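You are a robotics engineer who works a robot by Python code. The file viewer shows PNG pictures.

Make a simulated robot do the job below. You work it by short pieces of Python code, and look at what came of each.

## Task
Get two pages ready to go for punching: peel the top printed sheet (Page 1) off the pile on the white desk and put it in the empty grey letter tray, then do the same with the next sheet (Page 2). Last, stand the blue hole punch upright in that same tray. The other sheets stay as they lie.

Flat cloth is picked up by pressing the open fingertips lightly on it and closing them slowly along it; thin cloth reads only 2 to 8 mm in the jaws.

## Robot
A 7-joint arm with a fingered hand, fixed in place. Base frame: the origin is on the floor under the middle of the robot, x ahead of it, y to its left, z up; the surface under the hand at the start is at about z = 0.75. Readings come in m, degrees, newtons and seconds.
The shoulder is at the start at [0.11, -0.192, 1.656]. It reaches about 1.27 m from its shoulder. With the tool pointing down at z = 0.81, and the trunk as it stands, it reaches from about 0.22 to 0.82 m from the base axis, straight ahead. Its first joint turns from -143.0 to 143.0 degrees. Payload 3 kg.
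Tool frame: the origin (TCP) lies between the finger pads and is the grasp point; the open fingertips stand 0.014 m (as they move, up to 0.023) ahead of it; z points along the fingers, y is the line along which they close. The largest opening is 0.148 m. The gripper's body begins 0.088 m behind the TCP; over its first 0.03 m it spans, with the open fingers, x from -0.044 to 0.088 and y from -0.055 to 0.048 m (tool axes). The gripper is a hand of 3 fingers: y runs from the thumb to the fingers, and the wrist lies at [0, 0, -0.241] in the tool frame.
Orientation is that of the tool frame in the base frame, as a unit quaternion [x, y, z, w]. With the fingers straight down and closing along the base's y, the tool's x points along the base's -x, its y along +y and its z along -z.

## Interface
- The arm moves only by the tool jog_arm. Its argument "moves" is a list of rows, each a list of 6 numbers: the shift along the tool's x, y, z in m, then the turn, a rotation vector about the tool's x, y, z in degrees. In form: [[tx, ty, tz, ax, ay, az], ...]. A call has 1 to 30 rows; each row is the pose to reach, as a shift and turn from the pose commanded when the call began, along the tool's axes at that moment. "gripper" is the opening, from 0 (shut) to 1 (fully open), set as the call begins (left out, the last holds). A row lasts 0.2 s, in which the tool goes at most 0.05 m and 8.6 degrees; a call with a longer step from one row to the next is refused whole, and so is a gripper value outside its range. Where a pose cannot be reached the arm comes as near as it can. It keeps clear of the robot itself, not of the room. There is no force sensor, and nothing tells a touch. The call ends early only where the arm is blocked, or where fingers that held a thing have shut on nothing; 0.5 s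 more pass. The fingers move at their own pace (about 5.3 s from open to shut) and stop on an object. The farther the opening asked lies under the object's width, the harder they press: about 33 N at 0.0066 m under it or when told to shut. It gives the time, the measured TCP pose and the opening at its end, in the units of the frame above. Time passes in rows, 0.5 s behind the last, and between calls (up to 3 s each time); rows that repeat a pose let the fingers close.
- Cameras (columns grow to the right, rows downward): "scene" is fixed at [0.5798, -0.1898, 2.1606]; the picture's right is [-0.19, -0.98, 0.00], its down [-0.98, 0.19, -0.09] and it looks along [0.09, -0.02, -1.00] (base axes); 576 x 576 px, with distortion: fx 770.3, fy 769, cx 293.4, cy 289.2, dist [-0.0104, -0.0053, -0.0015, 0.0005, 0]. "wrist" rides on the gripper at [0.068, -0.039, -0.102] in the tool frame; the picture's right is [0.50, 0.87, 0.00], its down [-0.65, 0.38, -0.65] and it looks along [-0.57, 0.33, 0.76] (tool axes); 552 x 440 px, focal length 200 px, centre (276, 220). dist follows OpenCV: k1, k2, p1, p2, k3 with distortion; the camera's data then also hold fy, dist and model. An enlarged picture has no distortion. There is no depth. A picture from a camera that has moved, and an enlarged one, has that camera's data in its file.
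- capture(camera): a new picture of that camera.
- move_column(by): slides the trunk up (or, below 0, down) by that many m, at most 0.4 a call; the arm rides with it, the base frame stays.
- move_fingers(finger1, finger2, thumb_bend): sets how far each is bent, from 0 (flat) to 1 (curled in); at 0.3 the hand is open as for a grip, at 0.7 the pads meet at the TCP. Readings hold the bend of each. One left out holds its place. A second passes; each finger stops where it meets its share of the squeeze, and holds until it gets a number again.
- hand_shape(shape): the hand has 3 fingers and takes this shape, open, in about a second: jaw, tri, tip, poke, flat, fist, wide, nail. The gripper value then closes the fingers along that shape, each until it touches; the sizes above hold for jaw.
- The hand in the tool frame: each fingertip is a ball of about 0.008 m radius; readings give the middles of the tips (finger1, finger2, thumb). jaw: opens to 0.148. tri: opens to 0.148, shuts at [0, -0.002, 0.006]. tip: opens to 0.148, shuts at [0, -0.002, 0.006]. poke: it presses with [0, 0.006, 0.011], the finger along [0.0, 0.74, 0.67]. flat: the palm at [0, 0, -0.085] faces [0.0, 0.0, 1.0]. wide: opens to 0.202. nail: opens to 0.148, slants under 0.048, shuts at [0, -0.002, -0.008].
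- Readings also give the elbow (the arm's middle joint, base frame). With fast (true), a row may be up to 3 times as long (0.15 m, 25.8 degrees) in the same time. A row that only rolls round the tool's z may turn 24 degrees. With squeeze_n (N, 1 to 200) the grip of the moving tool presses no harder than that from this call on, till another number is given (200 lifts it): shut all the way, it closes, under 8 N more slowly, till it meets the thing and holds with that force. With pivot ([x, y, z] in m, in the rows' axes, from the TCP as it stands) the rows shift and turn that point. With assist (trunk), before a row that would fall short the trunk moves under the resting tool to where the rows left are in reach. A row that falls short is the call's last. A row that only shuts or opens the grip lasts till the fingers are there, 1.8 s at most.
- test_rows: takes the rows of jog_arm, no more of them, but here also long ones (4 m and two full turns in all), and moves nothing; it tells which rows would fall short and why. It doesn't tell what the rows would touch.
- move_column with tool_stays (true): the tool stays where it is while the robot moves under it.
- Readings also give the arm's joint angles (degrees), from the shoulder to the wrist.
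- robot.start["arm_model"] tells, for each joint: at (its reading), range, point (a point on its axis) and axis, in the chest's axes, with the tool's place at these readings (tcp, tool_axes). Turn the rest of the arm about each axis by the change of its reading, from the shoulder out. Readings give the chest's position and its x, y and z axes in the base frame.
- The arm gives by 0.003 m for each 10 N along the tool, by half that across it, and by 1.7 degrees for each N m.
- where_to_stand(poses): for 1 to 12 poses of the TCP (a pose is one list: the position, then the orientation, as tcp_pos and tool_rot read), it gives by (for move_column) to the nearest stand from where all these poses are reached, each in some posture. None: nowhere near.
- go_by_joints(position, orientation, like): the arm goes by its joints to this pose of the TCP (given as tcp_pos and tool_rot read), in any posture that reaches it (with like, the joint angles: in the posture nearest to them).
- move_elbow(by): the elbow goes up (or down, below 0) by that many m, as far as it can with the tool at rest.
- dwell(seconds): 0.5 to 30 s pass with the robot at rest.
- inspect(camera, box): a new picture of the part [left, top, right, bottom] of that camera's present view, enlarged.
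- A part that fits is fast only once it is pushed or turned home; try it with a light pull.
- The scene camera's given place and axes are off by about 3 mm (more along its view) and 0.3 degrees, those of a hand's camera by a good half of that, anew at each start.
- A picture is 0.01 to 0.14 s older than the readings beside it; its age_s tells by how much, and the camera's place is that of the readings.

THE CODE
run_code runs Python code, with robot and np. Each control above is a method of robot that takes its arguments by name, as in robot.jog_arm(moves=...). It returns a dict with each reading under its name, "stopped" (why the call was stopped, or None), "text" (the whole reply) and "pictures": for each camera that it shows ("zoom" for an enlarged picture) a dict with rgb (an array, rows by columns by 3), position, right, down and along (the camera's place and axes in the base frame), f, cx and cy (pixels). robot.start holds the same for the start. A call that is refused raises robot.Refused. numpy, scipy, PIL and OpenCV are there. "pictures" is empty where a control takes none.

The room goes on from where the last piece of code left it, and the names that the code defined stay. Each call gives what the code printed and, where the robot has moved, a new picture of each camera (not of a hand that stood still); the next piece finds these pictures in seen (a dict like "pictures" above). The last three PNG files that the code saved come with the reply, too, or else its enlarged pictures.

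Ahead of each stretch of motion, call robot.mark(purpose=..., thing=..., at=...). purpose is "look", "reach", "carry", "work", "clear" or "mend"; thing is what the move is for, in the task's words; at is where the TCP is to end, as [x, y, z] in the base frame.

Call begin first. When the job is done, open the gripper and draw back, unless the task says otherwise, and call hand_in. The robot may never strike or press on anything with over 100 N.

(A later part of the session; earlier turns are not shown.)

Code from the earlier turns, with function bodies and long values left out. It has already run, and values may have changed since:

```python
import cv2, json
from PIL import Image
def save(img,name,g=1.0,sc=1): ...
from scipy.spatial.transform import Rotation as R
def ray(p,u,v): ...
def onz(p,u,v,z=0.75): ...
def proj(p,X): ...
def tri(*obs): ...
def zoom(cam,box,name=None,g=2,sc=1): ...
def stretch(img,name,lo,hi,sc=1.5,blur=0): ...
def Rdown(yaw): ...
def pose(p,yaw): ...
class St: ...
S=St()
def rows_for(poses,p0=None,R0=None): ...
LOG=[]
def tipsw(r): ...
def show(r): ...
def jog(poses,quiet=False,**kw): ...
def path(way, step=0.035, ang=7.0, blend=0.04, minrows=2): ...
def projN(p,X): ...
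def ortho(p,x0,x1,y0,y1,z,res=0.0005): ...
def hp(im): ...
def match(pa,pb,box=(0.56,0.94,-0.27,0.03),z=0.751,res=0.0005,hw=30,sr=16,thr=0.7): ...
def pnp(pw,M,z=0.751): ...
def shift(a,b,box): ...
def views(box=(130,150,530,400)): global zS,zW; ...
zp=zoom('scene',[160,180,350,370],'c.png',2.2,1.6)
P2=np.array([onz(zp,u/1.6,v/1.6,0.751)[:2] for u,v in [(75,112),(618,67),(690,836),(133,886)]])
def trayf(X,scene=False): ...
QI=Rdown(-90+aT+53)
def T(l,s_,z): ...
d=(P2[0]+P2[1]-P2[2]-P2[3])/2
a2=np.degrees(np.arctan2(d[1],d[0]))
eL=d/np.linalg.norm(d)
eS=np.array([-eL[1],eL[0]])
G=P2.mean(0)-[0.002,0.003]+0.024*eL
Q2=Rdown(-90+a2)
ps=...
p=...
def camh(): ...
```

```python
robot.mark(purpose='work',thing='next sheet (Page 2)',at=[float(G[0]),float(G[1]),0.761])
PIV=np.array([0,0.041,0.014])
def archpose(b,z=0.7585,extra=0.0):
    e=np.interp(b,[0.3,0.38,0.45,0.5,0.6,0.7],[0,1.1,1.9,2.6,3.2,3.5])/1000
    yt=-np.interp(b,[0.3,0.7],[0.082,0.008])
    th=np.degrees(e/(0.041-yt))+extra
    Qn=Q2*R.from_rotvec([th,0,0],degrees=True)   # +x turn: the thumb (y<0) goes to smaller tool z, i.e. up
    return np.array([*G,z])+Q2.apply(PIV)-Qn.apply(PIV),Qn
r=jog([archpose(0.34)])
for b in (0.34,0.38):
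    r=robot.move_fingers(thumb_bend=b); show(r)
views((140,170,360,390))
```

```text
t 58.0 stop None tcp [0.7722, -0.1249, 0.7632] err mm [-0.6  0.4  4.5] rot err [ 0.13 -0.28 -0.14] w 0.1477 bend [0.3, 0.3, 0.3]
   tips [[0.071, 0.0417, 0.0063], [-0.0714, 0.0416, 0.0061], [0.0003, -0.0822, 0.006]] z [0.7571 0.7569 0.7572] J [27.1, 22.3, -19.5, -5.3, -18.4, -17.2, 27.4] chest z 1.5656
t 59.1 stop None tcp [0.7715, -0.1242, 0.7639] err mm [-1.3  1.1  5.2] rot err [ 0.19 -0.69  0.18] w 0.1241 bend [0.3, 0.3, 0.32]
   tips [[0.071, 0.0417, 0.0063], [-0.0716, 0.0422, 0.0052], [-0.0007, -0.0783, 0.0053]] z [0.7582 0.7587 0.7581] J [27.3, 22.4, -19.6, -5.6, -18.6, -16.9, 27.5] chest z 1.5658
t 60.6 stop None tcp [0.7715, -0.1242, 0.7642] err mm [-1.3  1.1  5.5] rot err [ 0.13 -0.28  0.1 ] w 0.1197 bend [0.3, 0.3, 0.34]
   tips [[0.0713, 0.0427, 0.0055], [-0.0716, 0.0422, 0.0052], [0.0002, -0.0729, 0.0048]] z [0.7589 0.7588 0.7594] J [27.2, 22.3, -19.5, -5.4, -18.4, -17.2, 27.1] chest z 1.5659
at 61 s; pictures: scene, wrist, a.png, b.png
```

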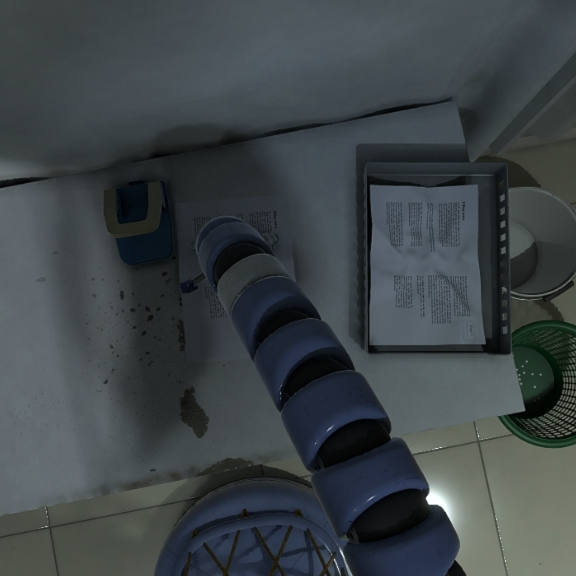

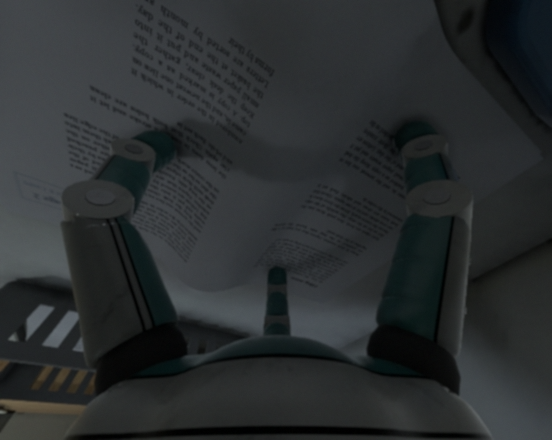

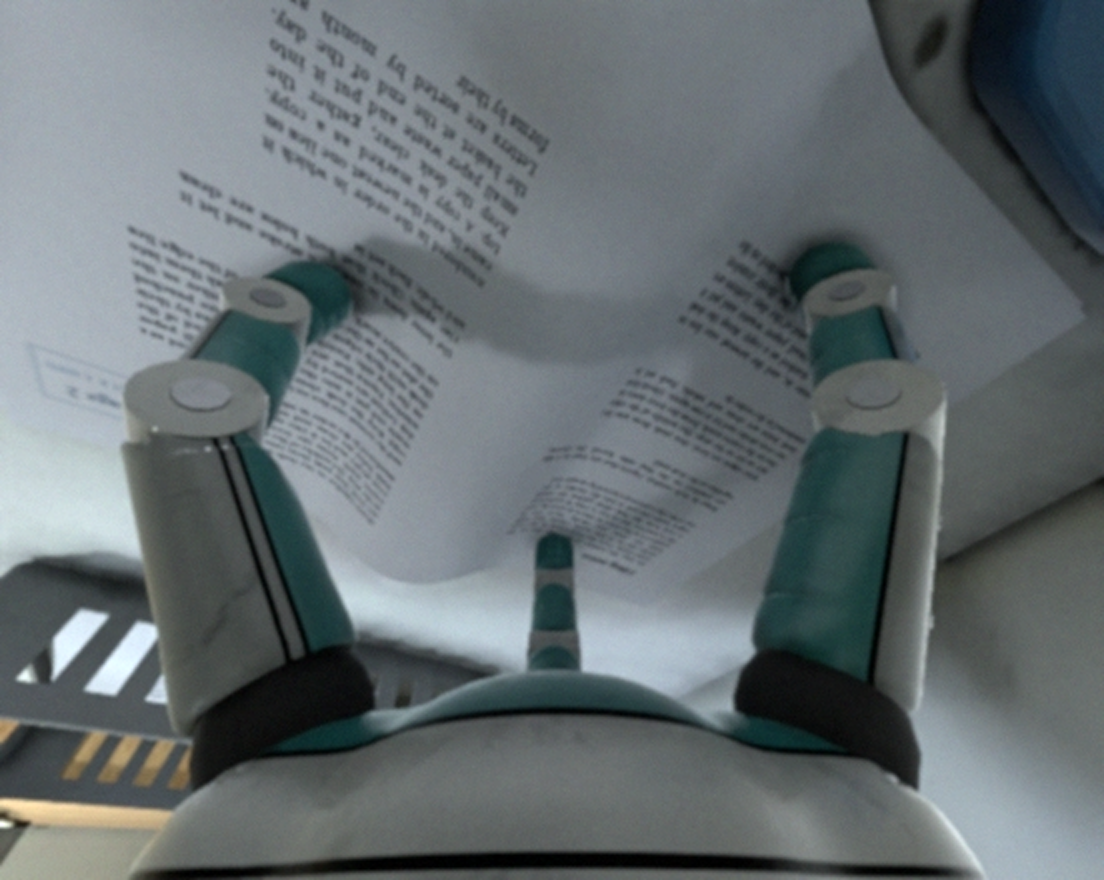

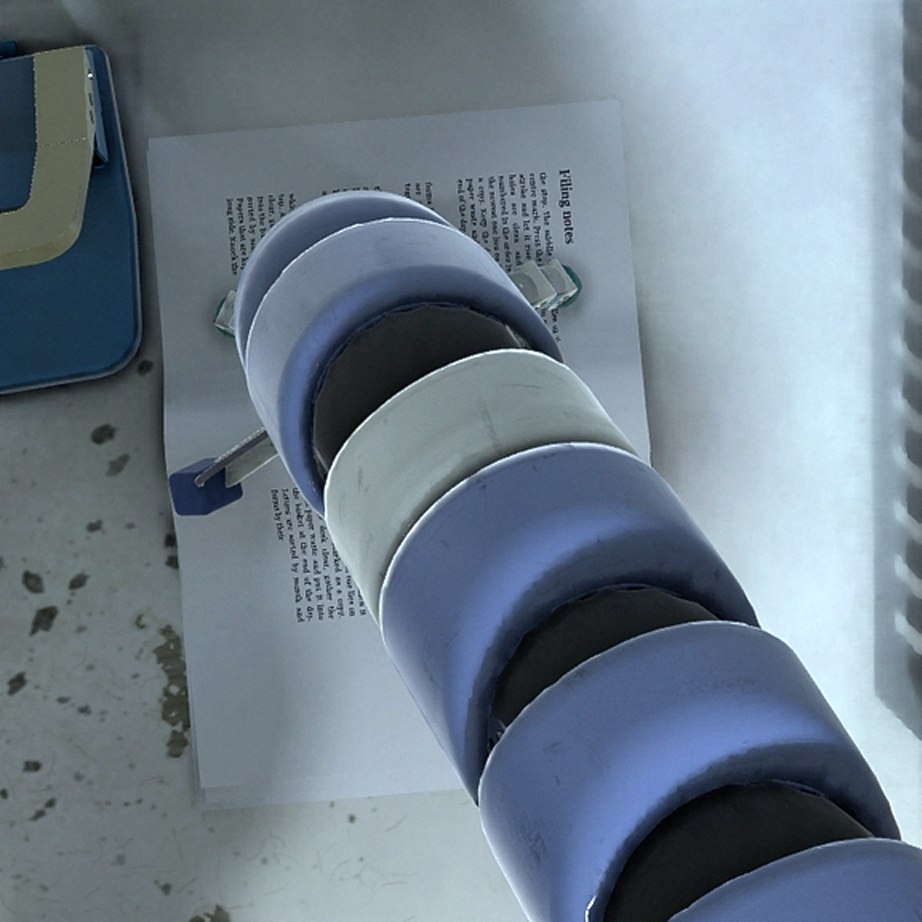

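```python
zn=zoom('scene',[165,320,225,380],'a.png',2.3,1.5)
zoom('wrist',[170,240,270,320],'b.png',2.5,2)
zoom('wrist',[400,0,510,88],'c.png',4,2)
```

```text
at 61 s; pictures: a.png, b.png, c.png
```

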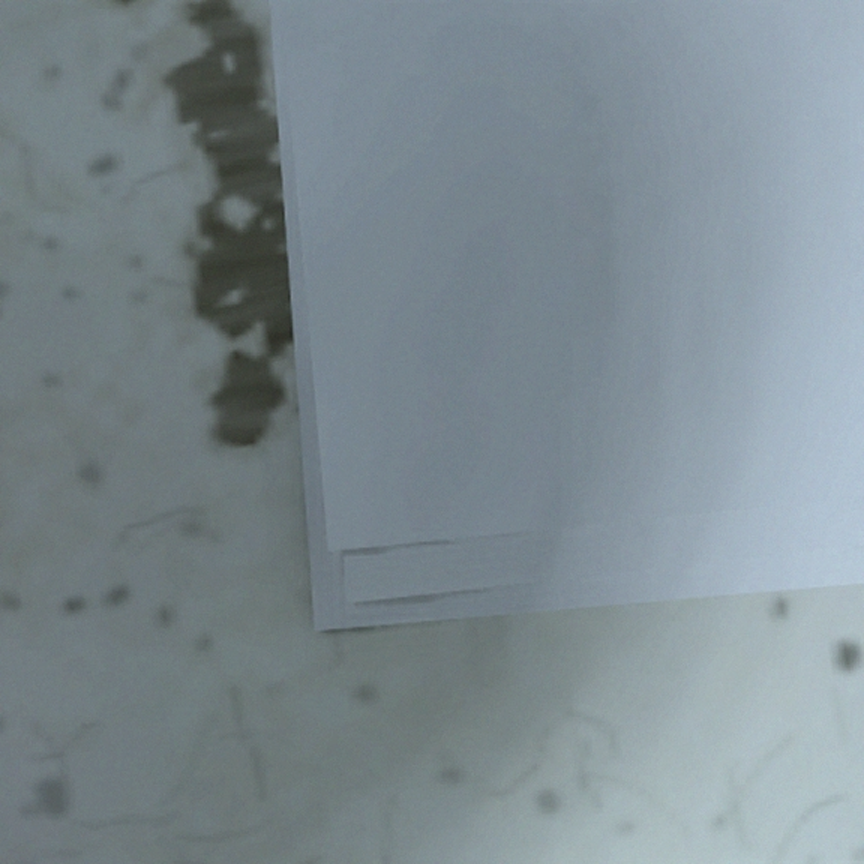

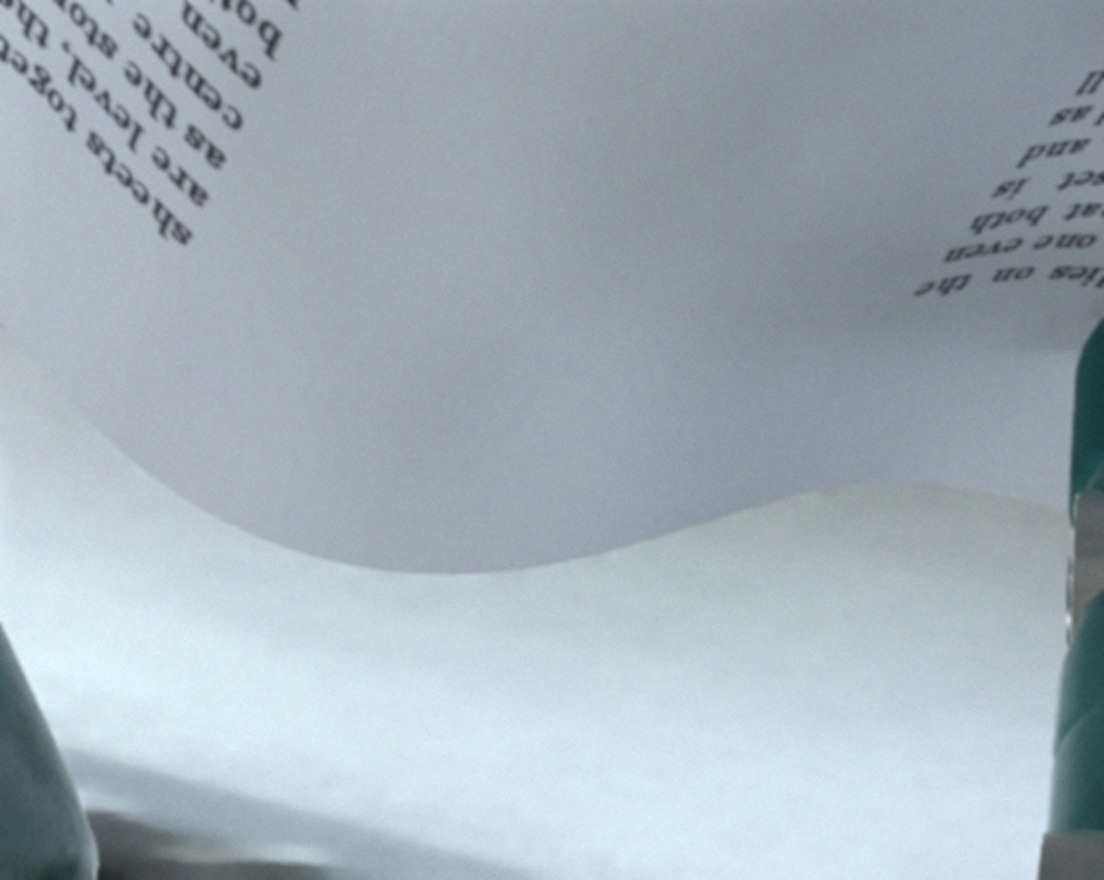

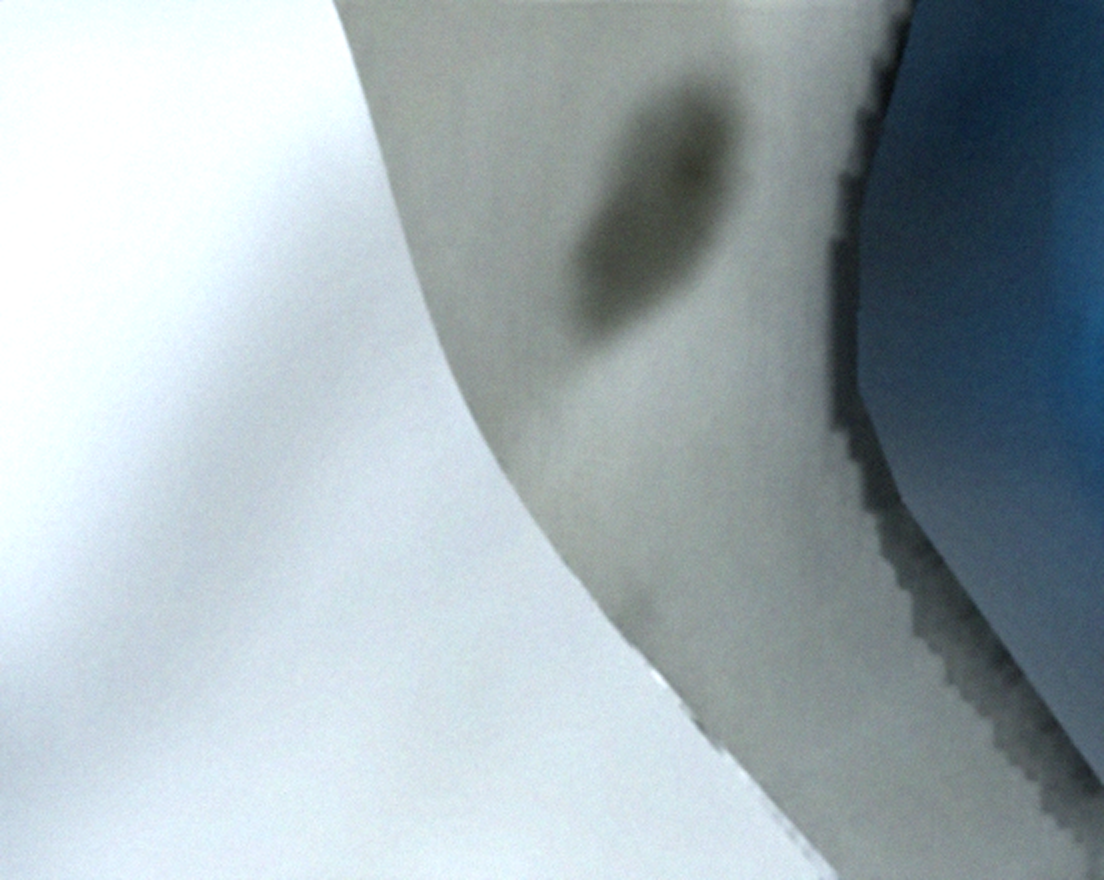

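```python
r=jog([archpose(0.38,z=0.7600)])
r=robot.move_fingers(thumb_bend=0.44); show(r)
def look2():
    global zW,zn
    zW=robot.capture(camera='wrist')['pictures']['wrist']; save(zW['rgb'],'a.png',2.3,2)
    zn=zoom('scene',[165,320,225,380]); a=zn['rgb'].astype(np.float32).mean(2)
    a=(cv2.GaussianBlur(a,(0,0),0.8)/cv2.GaussianBlur(a,(0,0),15)-1)*900+150
    Image.fromarray(cv2.resize(np.clip(a,0,255).astype(np.uint8),None,fx=1.5,fy=1.5)).save('b.png')
look2()
```

```text
t 61.3 stop None tcp [0.7725, -0.125, 0.7636] err mm [-0.4  0.3  3.2] rot err [ 0.12 -0.26  0.18] w 0.1146 bend [0.3, 0.3, 0.36]
   tips [[0.0713, 0.0427, 0.0055], [-0.0712, 0.0408, 0.005], [-0.0008, -0.0667, 0.0052]] z [0.758  0.7582 0.7588] J [26.9, 22.1, -19.4, -5.0, -18.3, -17.6, 26.6] chest z 1.5658
t 62.3 stop None tcp [0.7724, -0.1251, 0.7635] err mm [-0.5  0.2  3.1] rot err [ 0.12 -0.26  0.18] w 0.1039 bend [0.29, 0.3, 0.41]
   tips [[0.0713, 0.0427, 0.0055], [-0.0718, 0.0417, 0.0043], [0.0003, -0.0532, 0.0042]] z [0.7579 0.7588 0.7596] J [27.0, 22.1, -19.4, -5.0, -18.3, -17.5, 26.5] chest z 1.5658
at 62 s; pictures: scene, wrist, a.png, b.png
```

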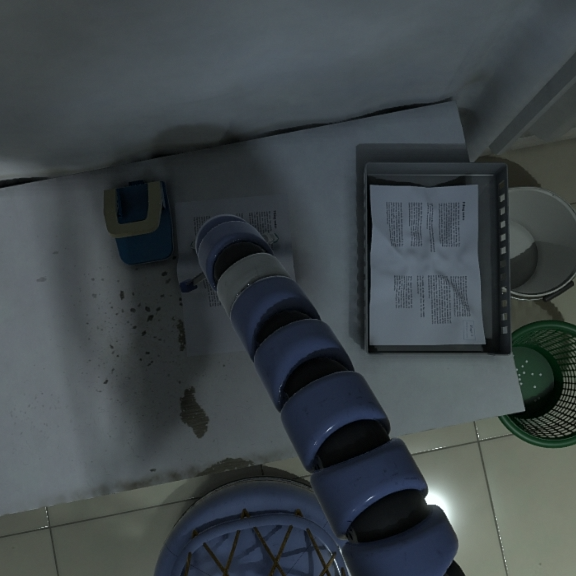

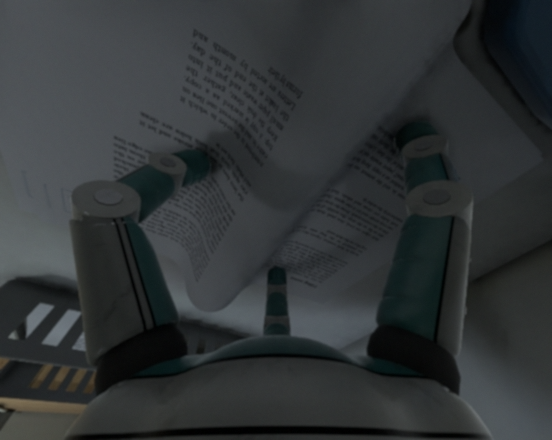

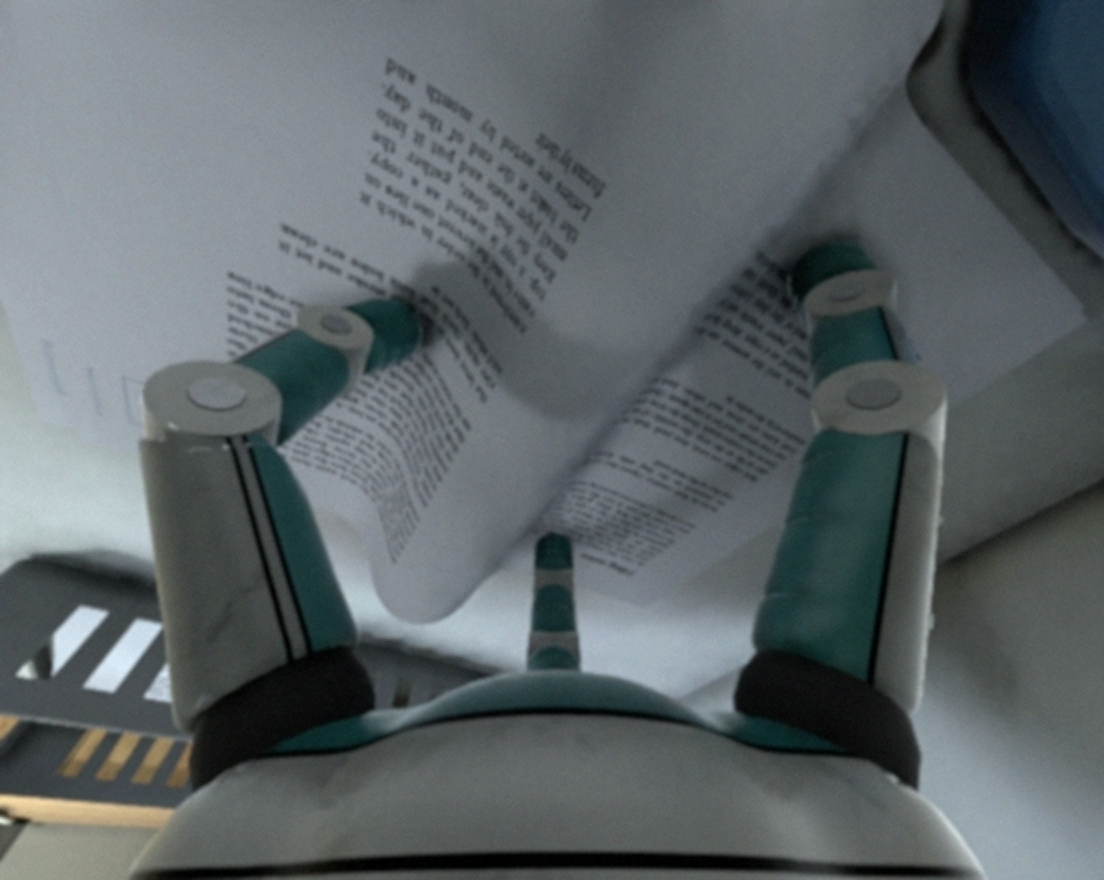

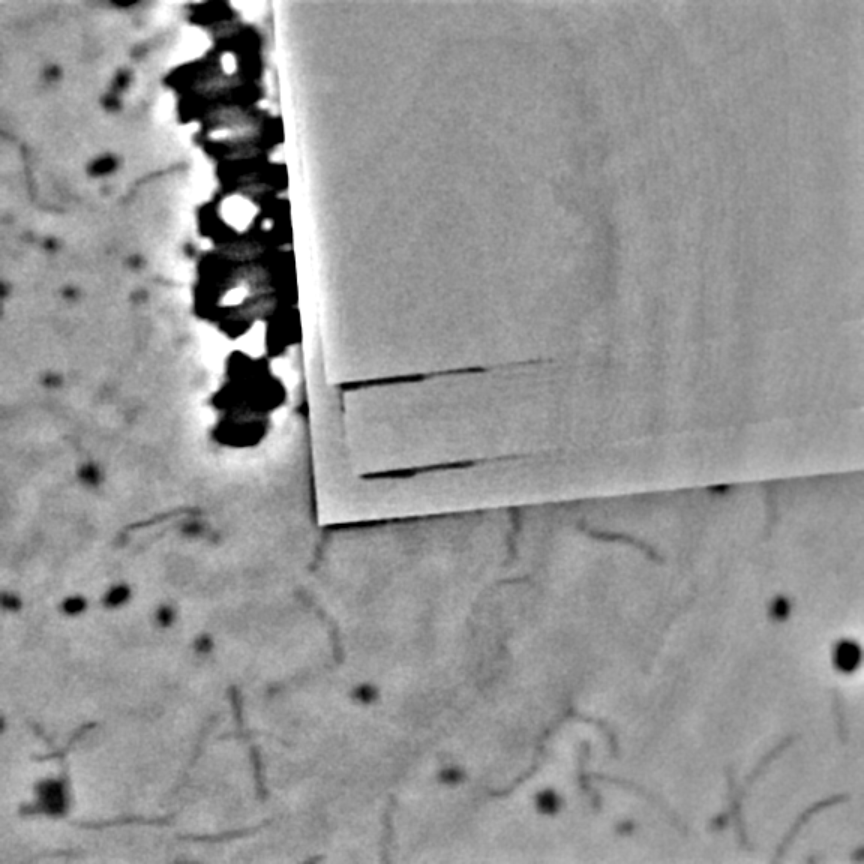

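```python
r=jog([archpose(0.40,z=0.7600,extra=e) for e in (0.3,0.6,1.0,1.4,1.8,2.2,2.6,3.0)])
look2()
```

```text
t 64.3 stop None tcp [0.773, -0.1251, 0.7659] err mm [-0.7  0.3  3.3] rot err [ 0.1  -0.65  0.17] w 0.1033 bend [0.29, 0.3, 0.41]
   tips [[0.0717, 0.0415, 0.0065], [-0.0718, 0.0411, 0.0053], [0.0002, -0.0519, 0.0046]] z [0.7574 0.7582 0.7641] J [24.8, 20.7, -17.7, -2.2, -17.0, -20.6, 22.2] chest z 1.5667
at 64 s; pictures: scene, wrist, a.png, b.png
```

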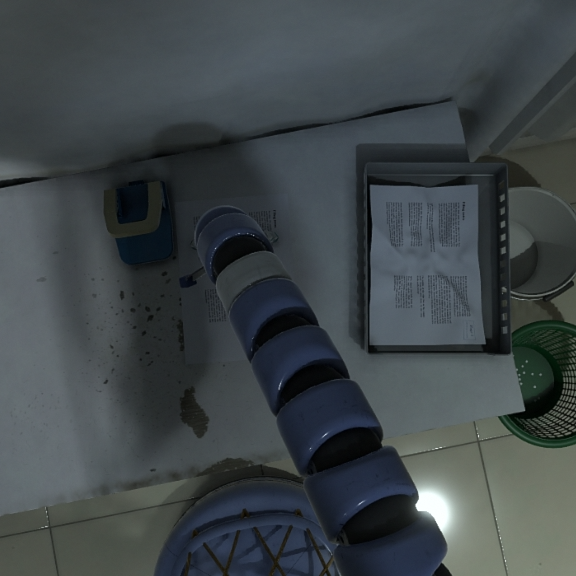

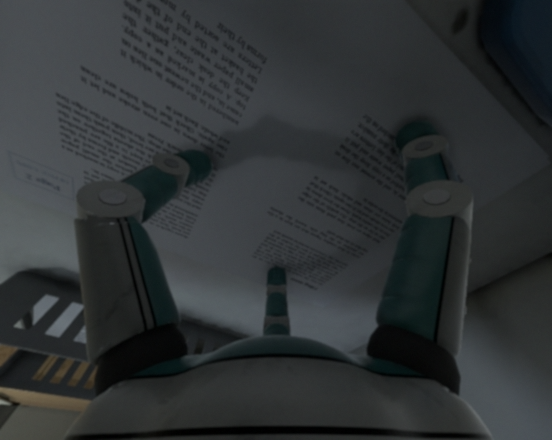

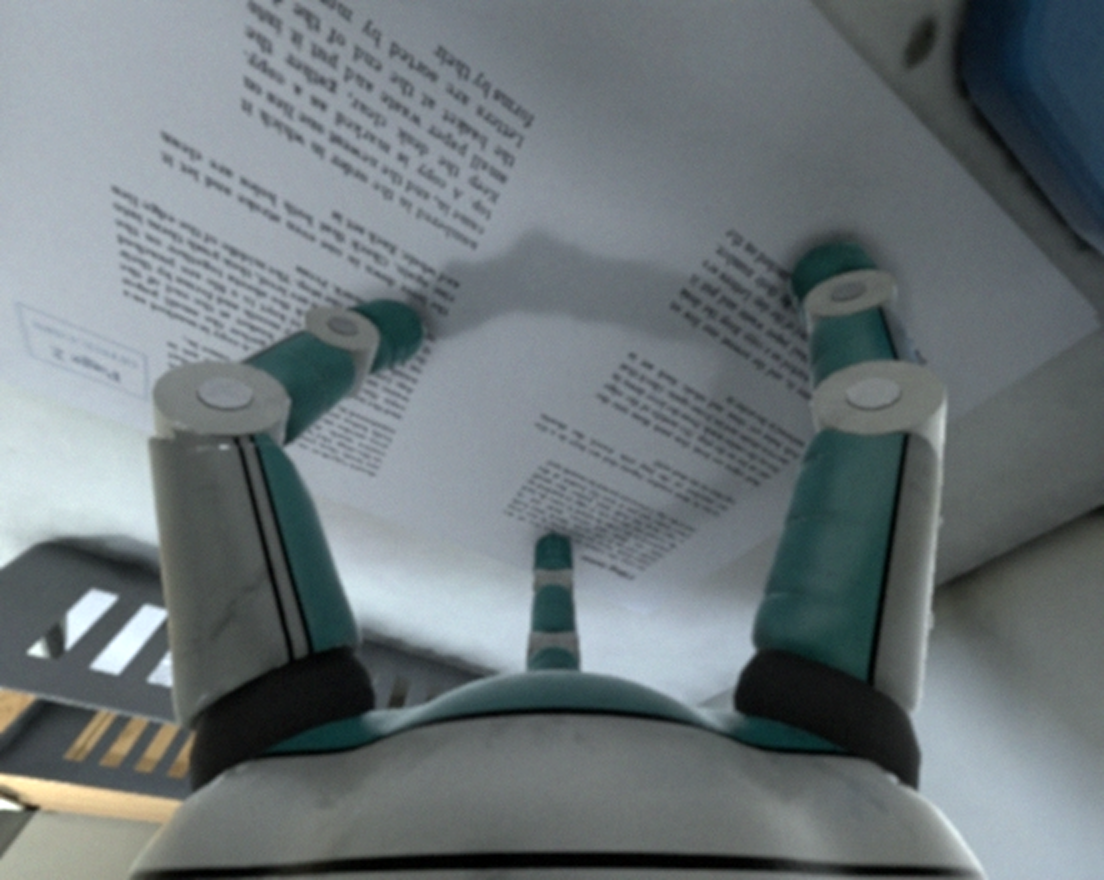

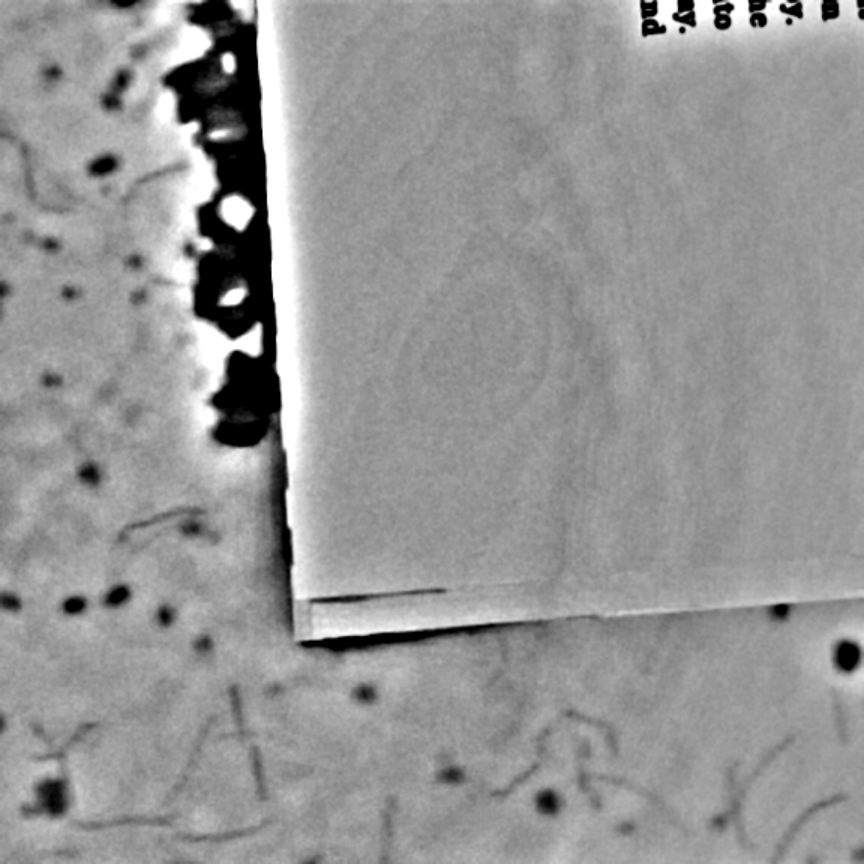

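```python
zwa=zoom('wrist',[40,0,440,319])
M=match(zp,zwa); print(pnp(zwa,M))
zq=zoom('scene',[160,180,350,370],'c.png',2.2,1.6)
M2=match(zp,zq,thr=0.85); print(len(M2)); 
for lo,hi in((0.6,0.72),(0.78,0.95)):
    m=M2[(M2[:,0]>lo)&(M2[:,0]<hi)]; print(lo,np.median(m[:,2:4]-m[:,:2],0)*1000)
o=ortho(robot.capture(camera='wrist')['pictures']['wrist'],0.56,0.94,-0.27,0.03,0.7495,0.0005); save(o,'a.png',3)
zoom('wrist',[150,200,280,304],'b.png',2.5,2)
print([list(r['pictures'].keys()) for _,_,r in LOG][-4:])
```

```text
(array([0.0647, 2.1566, 0.257 ]), array([ 0.0693, -0.1073,  0.284 ]), np.float64(0.16953230603033376), 169)
138
0.6 [0.5 1.5]
0.78 [0.5 0. ]
[[], [], [], []]
at 64 s; pictures: c.png, a.png, b.png
```

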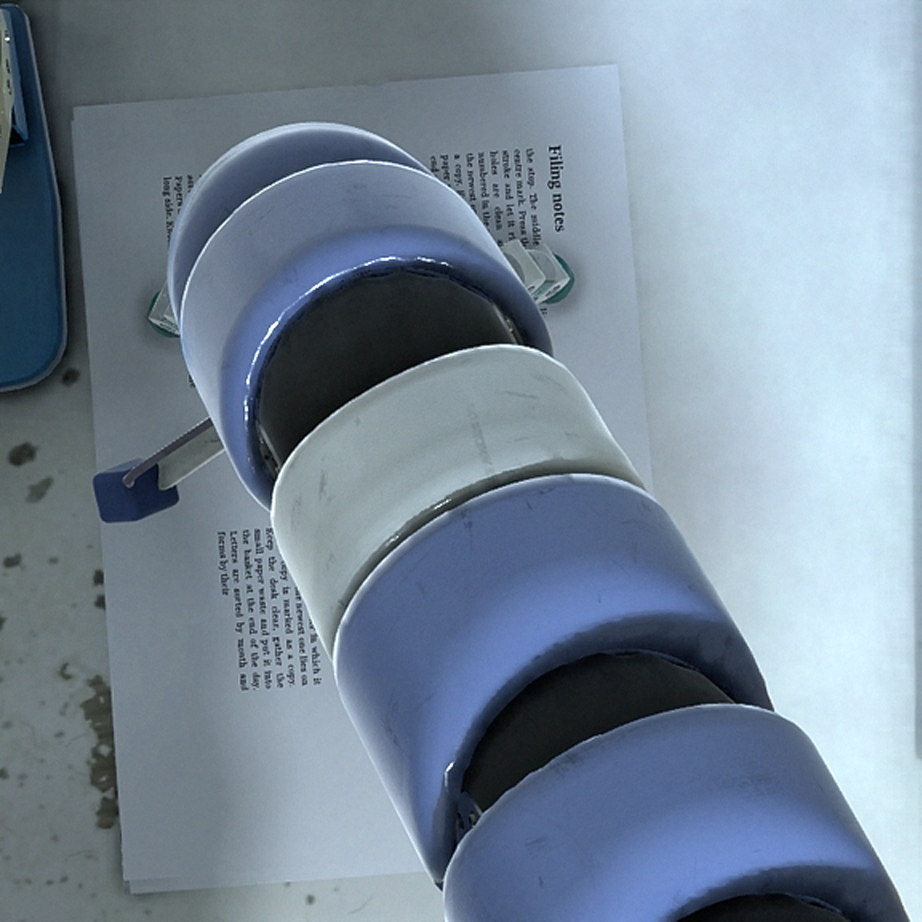

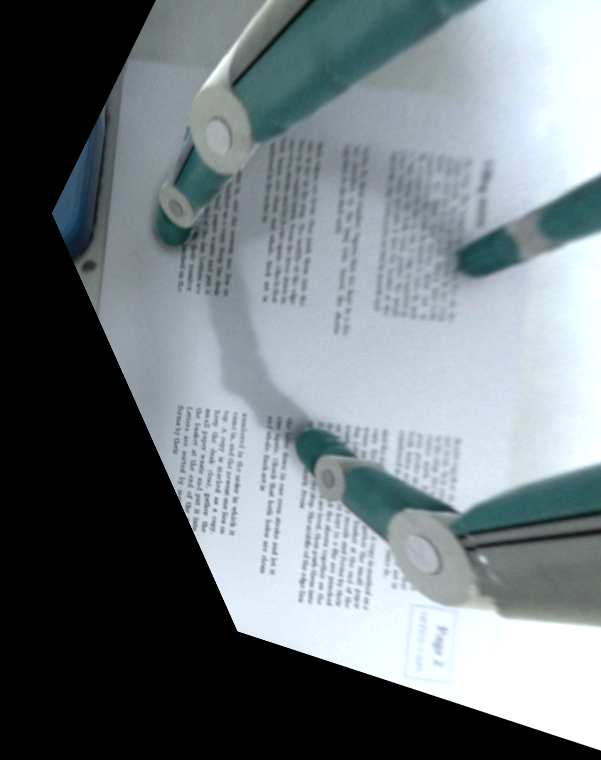

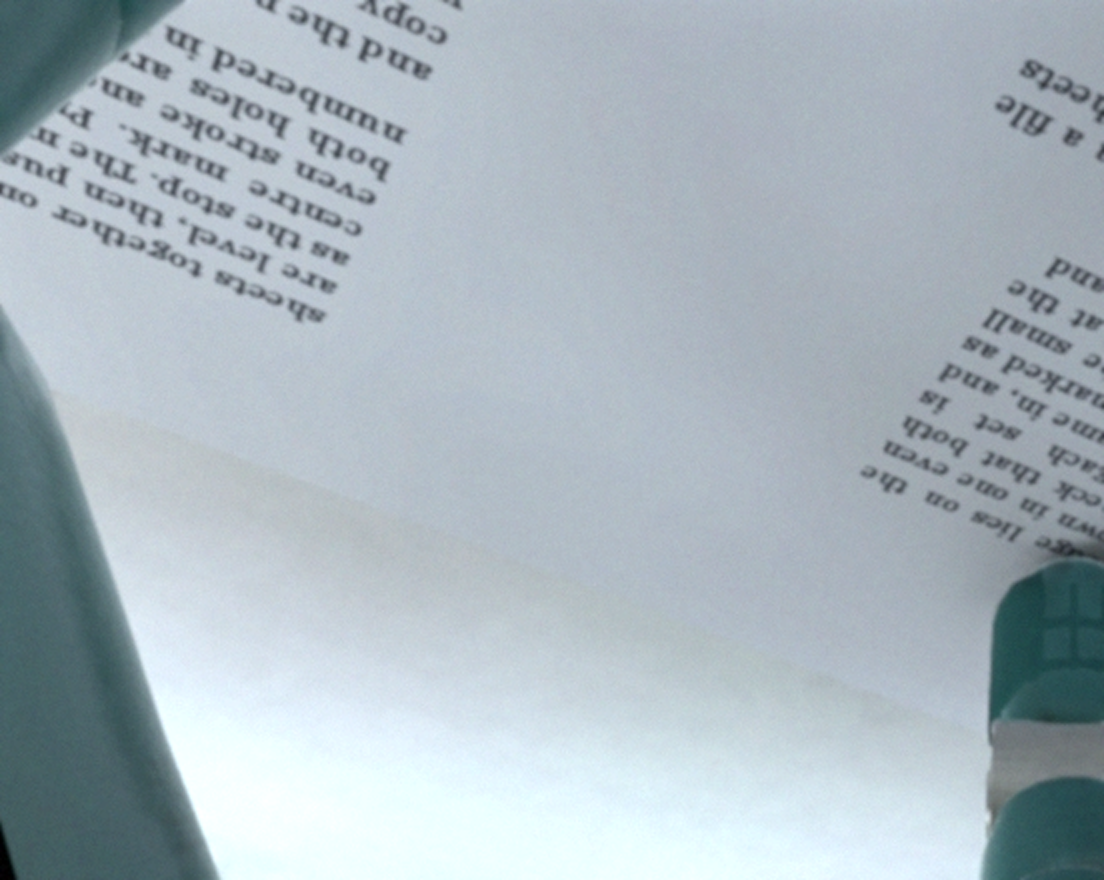

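```python
robot.mark(purpose='mend',thing='next sheet (Page 2)',at=[float(G[0]),float(G[1]),0.761])
def tilt(th,z=0.7600):
    Qn=Q2*R.from_rotvec([th,0,0],degrees=True)
    return np.array([*G,z])+Q2.apply(PIV)-Qn.apply(PIV),Qn
def camR(z,M):
    o=pnp(z,M); return R.from_rotvec(o[1],degrees=True)*R.from_matrix(np.array([z['right'],z['down'],z['along']]).T), z['position']+o[0]/1000
Ra,pa=camR(zwa,M); Sa=S.R
r=robot.move_fingers(thumb_bend=0.31); show(r)
r=jog([tilt(t) for t in (3.0,2.0,1.2,0.7,0.52)])
zwb=zoom('wrist',[40,0,440,319]); Rb,pb=camR(zwb,match(zp,zwb))
print('true turn',(Rb*Ra.inv()).as_rotvec(degrees=True),'commanded',(S.R*Sa.inv()).as_rotvec(degrees=True),pa,pb)
zoom('wrist',[95,95,195,175],'b.png',3,1.5)
```

```text
t 65.7 stop None tcp [0.773, -0.125, 0.7659] err mm [-0.7  0.4  3.3] rot err [ 0.1  -0.65  0.17] w 0.1264 bend [0.29, 0.3, 0.31]
   tips [[0.0717, 0.0415, 0.0065], [-0.0718, 0.0411, 0.0053], [0.0006, -0.0795, 0.0056]] z [0.7574 0.7582 0.7646] J [24.8, 20.7, -17.7, -2.2, -17.0, -20.6, 22.2] chest z 1.5667
t 66.8 stop None tcp [0.7735, -0.1253, 0.7641] err mm [ 0.6 -0.   3.7] rot err [-0.03 -0.03  0.34] w 0.127 bend [0.29, 0.3, 0.31]
   tips [[0.0717, 0.0415, 0.0065], [-0.0718, 0.0411, 0.0053], [0.0006, -0.0795, 0.0056]] z [0.7572 0.7585 0.7592] J [27.0, 22.0, -19.4, -4.9, -18.4, -17.7, 26.3] chest z 1.5667
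true turn [-0.3026 -2.5807  0.0452] commanded [-0.3364 -3.1908  0.    ] [ 0.7465 -0.0522  0.8714] [ 0.7411 -0.0519  0.8679]
at 67 s; pictures: scene, wrist, b.png
```

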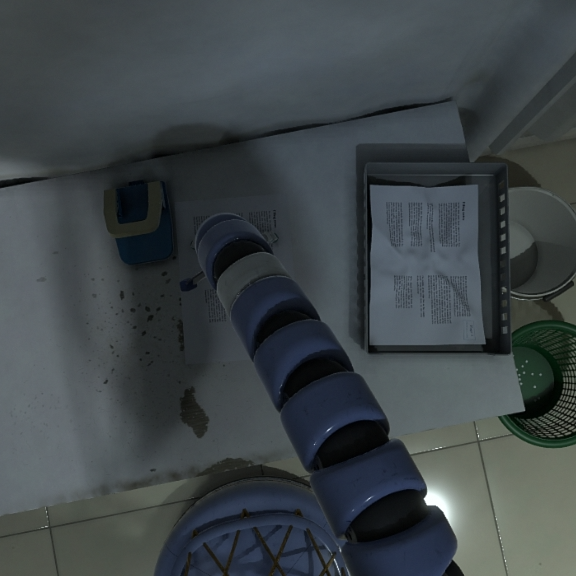

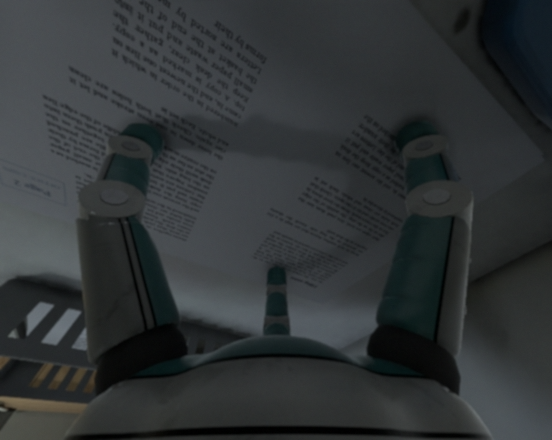

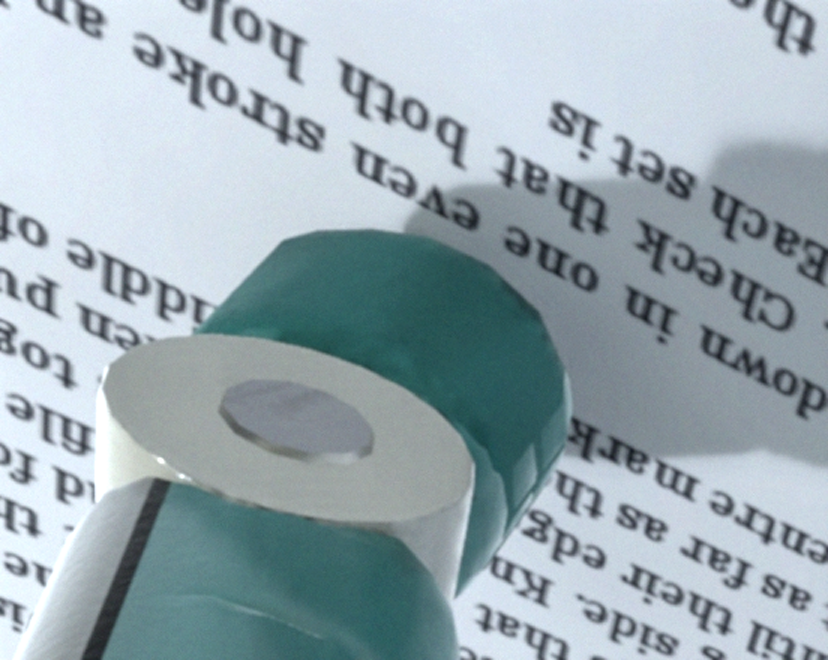

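```python
robot.mark(purpose='work',thing='next sheet (Page 2)',at=[float(G[0]),float(G[1]),0.761])
r=jog([tilt(0.30)])
r=robot.move_fingers(thumb_bend=0.38); show(r)
look2()
```

```text
t 67.2 stop None tcp [0.7735, -0.1253, 0.764] err mm [ 0.7 -0.   3.8] rot err [-0.01  0.19  0.34] w 0.127 bend [0.29, 0.3, 0.31]
   tips [[0.0717, 0.0415, 0.0065], [-0.0718, 0.0411, 0.0053], [0.0006, -0.0795, 0.0056]] z [0.7571 0.7584 0.7591] J [27.0, 22.0, -19.4, -4.9, -18.4, -17.7, 26.3] chest z 1.5667
t 68.3 stop None tcp [0.7731, -0.1254, 0.7632] err mm [ 0.3 -0.1  3. ] rot err [ 0.05 -0.38  0.1 ] w 0.1255 bend [0.29, 0.3, 0.32]
   tips [[0.0719, 0.043, 0.0051], [-0.0708, 0.0414, 0.0048], [0.0002, -0.078, 0.005]] z [0.7583 0.7584 0.7581] J [27.1, 22.2, -19.5, -5.3, -18.7, -17.2, 27.3] chest z 1.5667
at 69 s; pictures: scene, wrist, a.png, b.png
```

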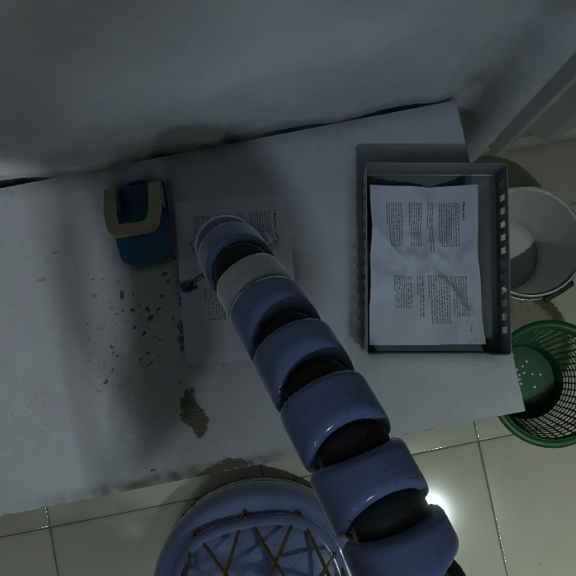

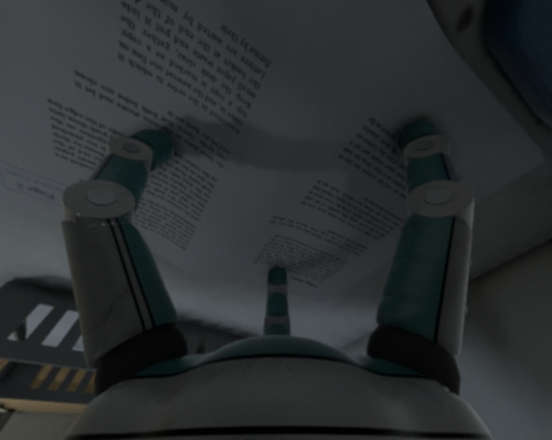

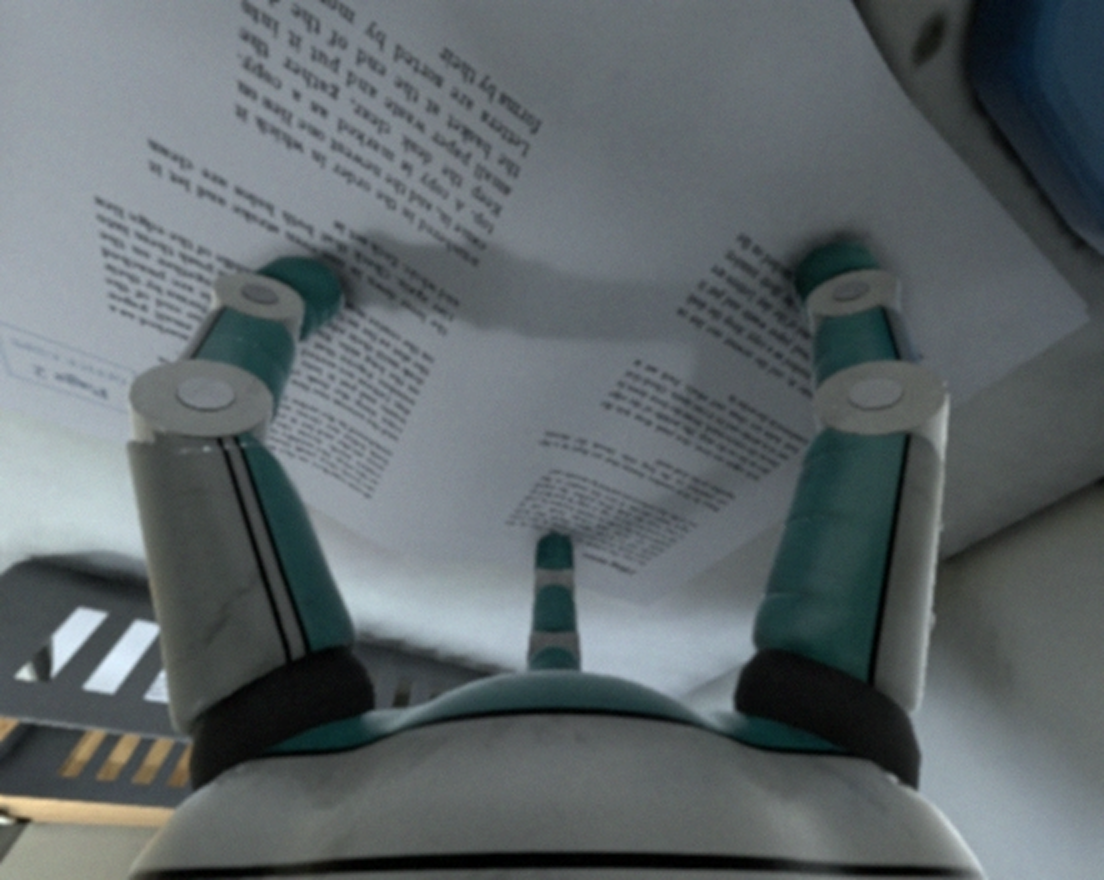

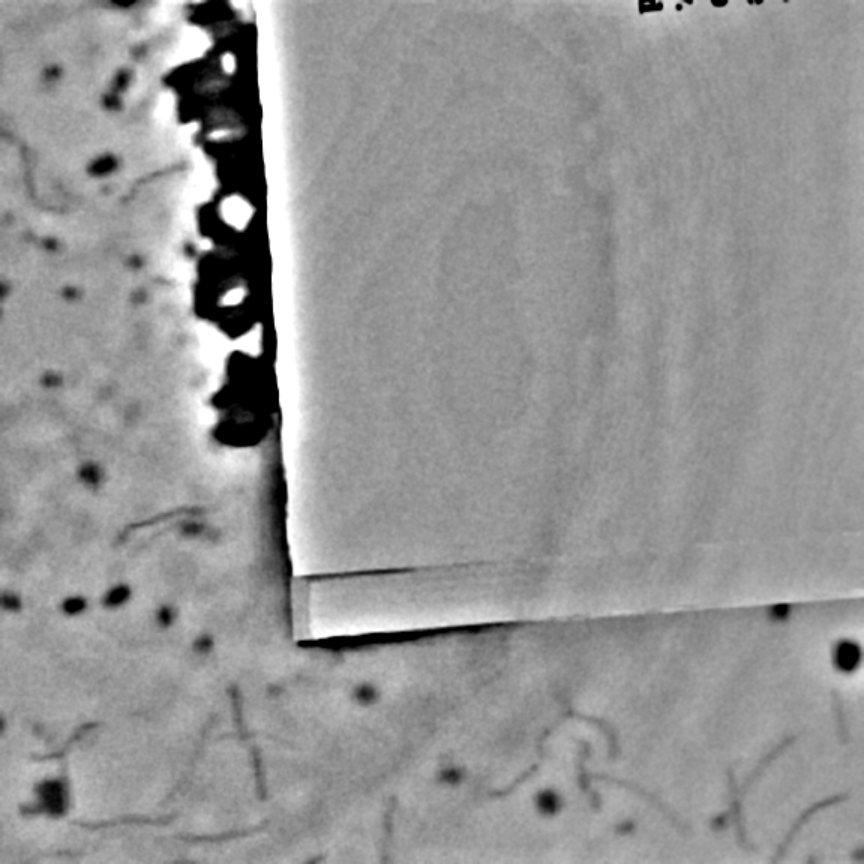

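```python
def edges(z):
    a=cv2.GaussianBlur(z['rgb'].astype(np.float32),(0,0),1)
    g=a.mean(2)[:,225:250].mean(1); d=g-cv2.medianBlur(g.reshape(-1,1).astype(np.uint8),21).ravel()
    from scipy.signal import find_peaks
    return (find_peaks(-d,height=2.0,distance=8)[0]*1.5).tolist()
print(edges(zn))
r=robot.move_fingers(thumb_bend=0.42); show(r)
look2(); print(edges(zn))
```

```text
[573.0, 639.0]
t 70.3 stop None tcp [0.7729, -0.1252, 0.7636] err mm [0.1 0.1 3.4] rot err [-0.01  0.03  0.18] w 0.1115 bend [0.28, 0.3, 0.38]
   tips [[0.0717, 0.0426, 0.0052], [-0.0708, 0.0414, 0.0048], [0.0006, -0.0608, 0.0052]] z [0.7581 0.7586 0.7587] J [27.0, 22.1, -19.4, -5.0, -18.5, -17.6, 26.7] chest z 1.5667
[453.0, 621.0, 639.0]
at 70 s; pictures: scene, wrist, a.png, b.png
```

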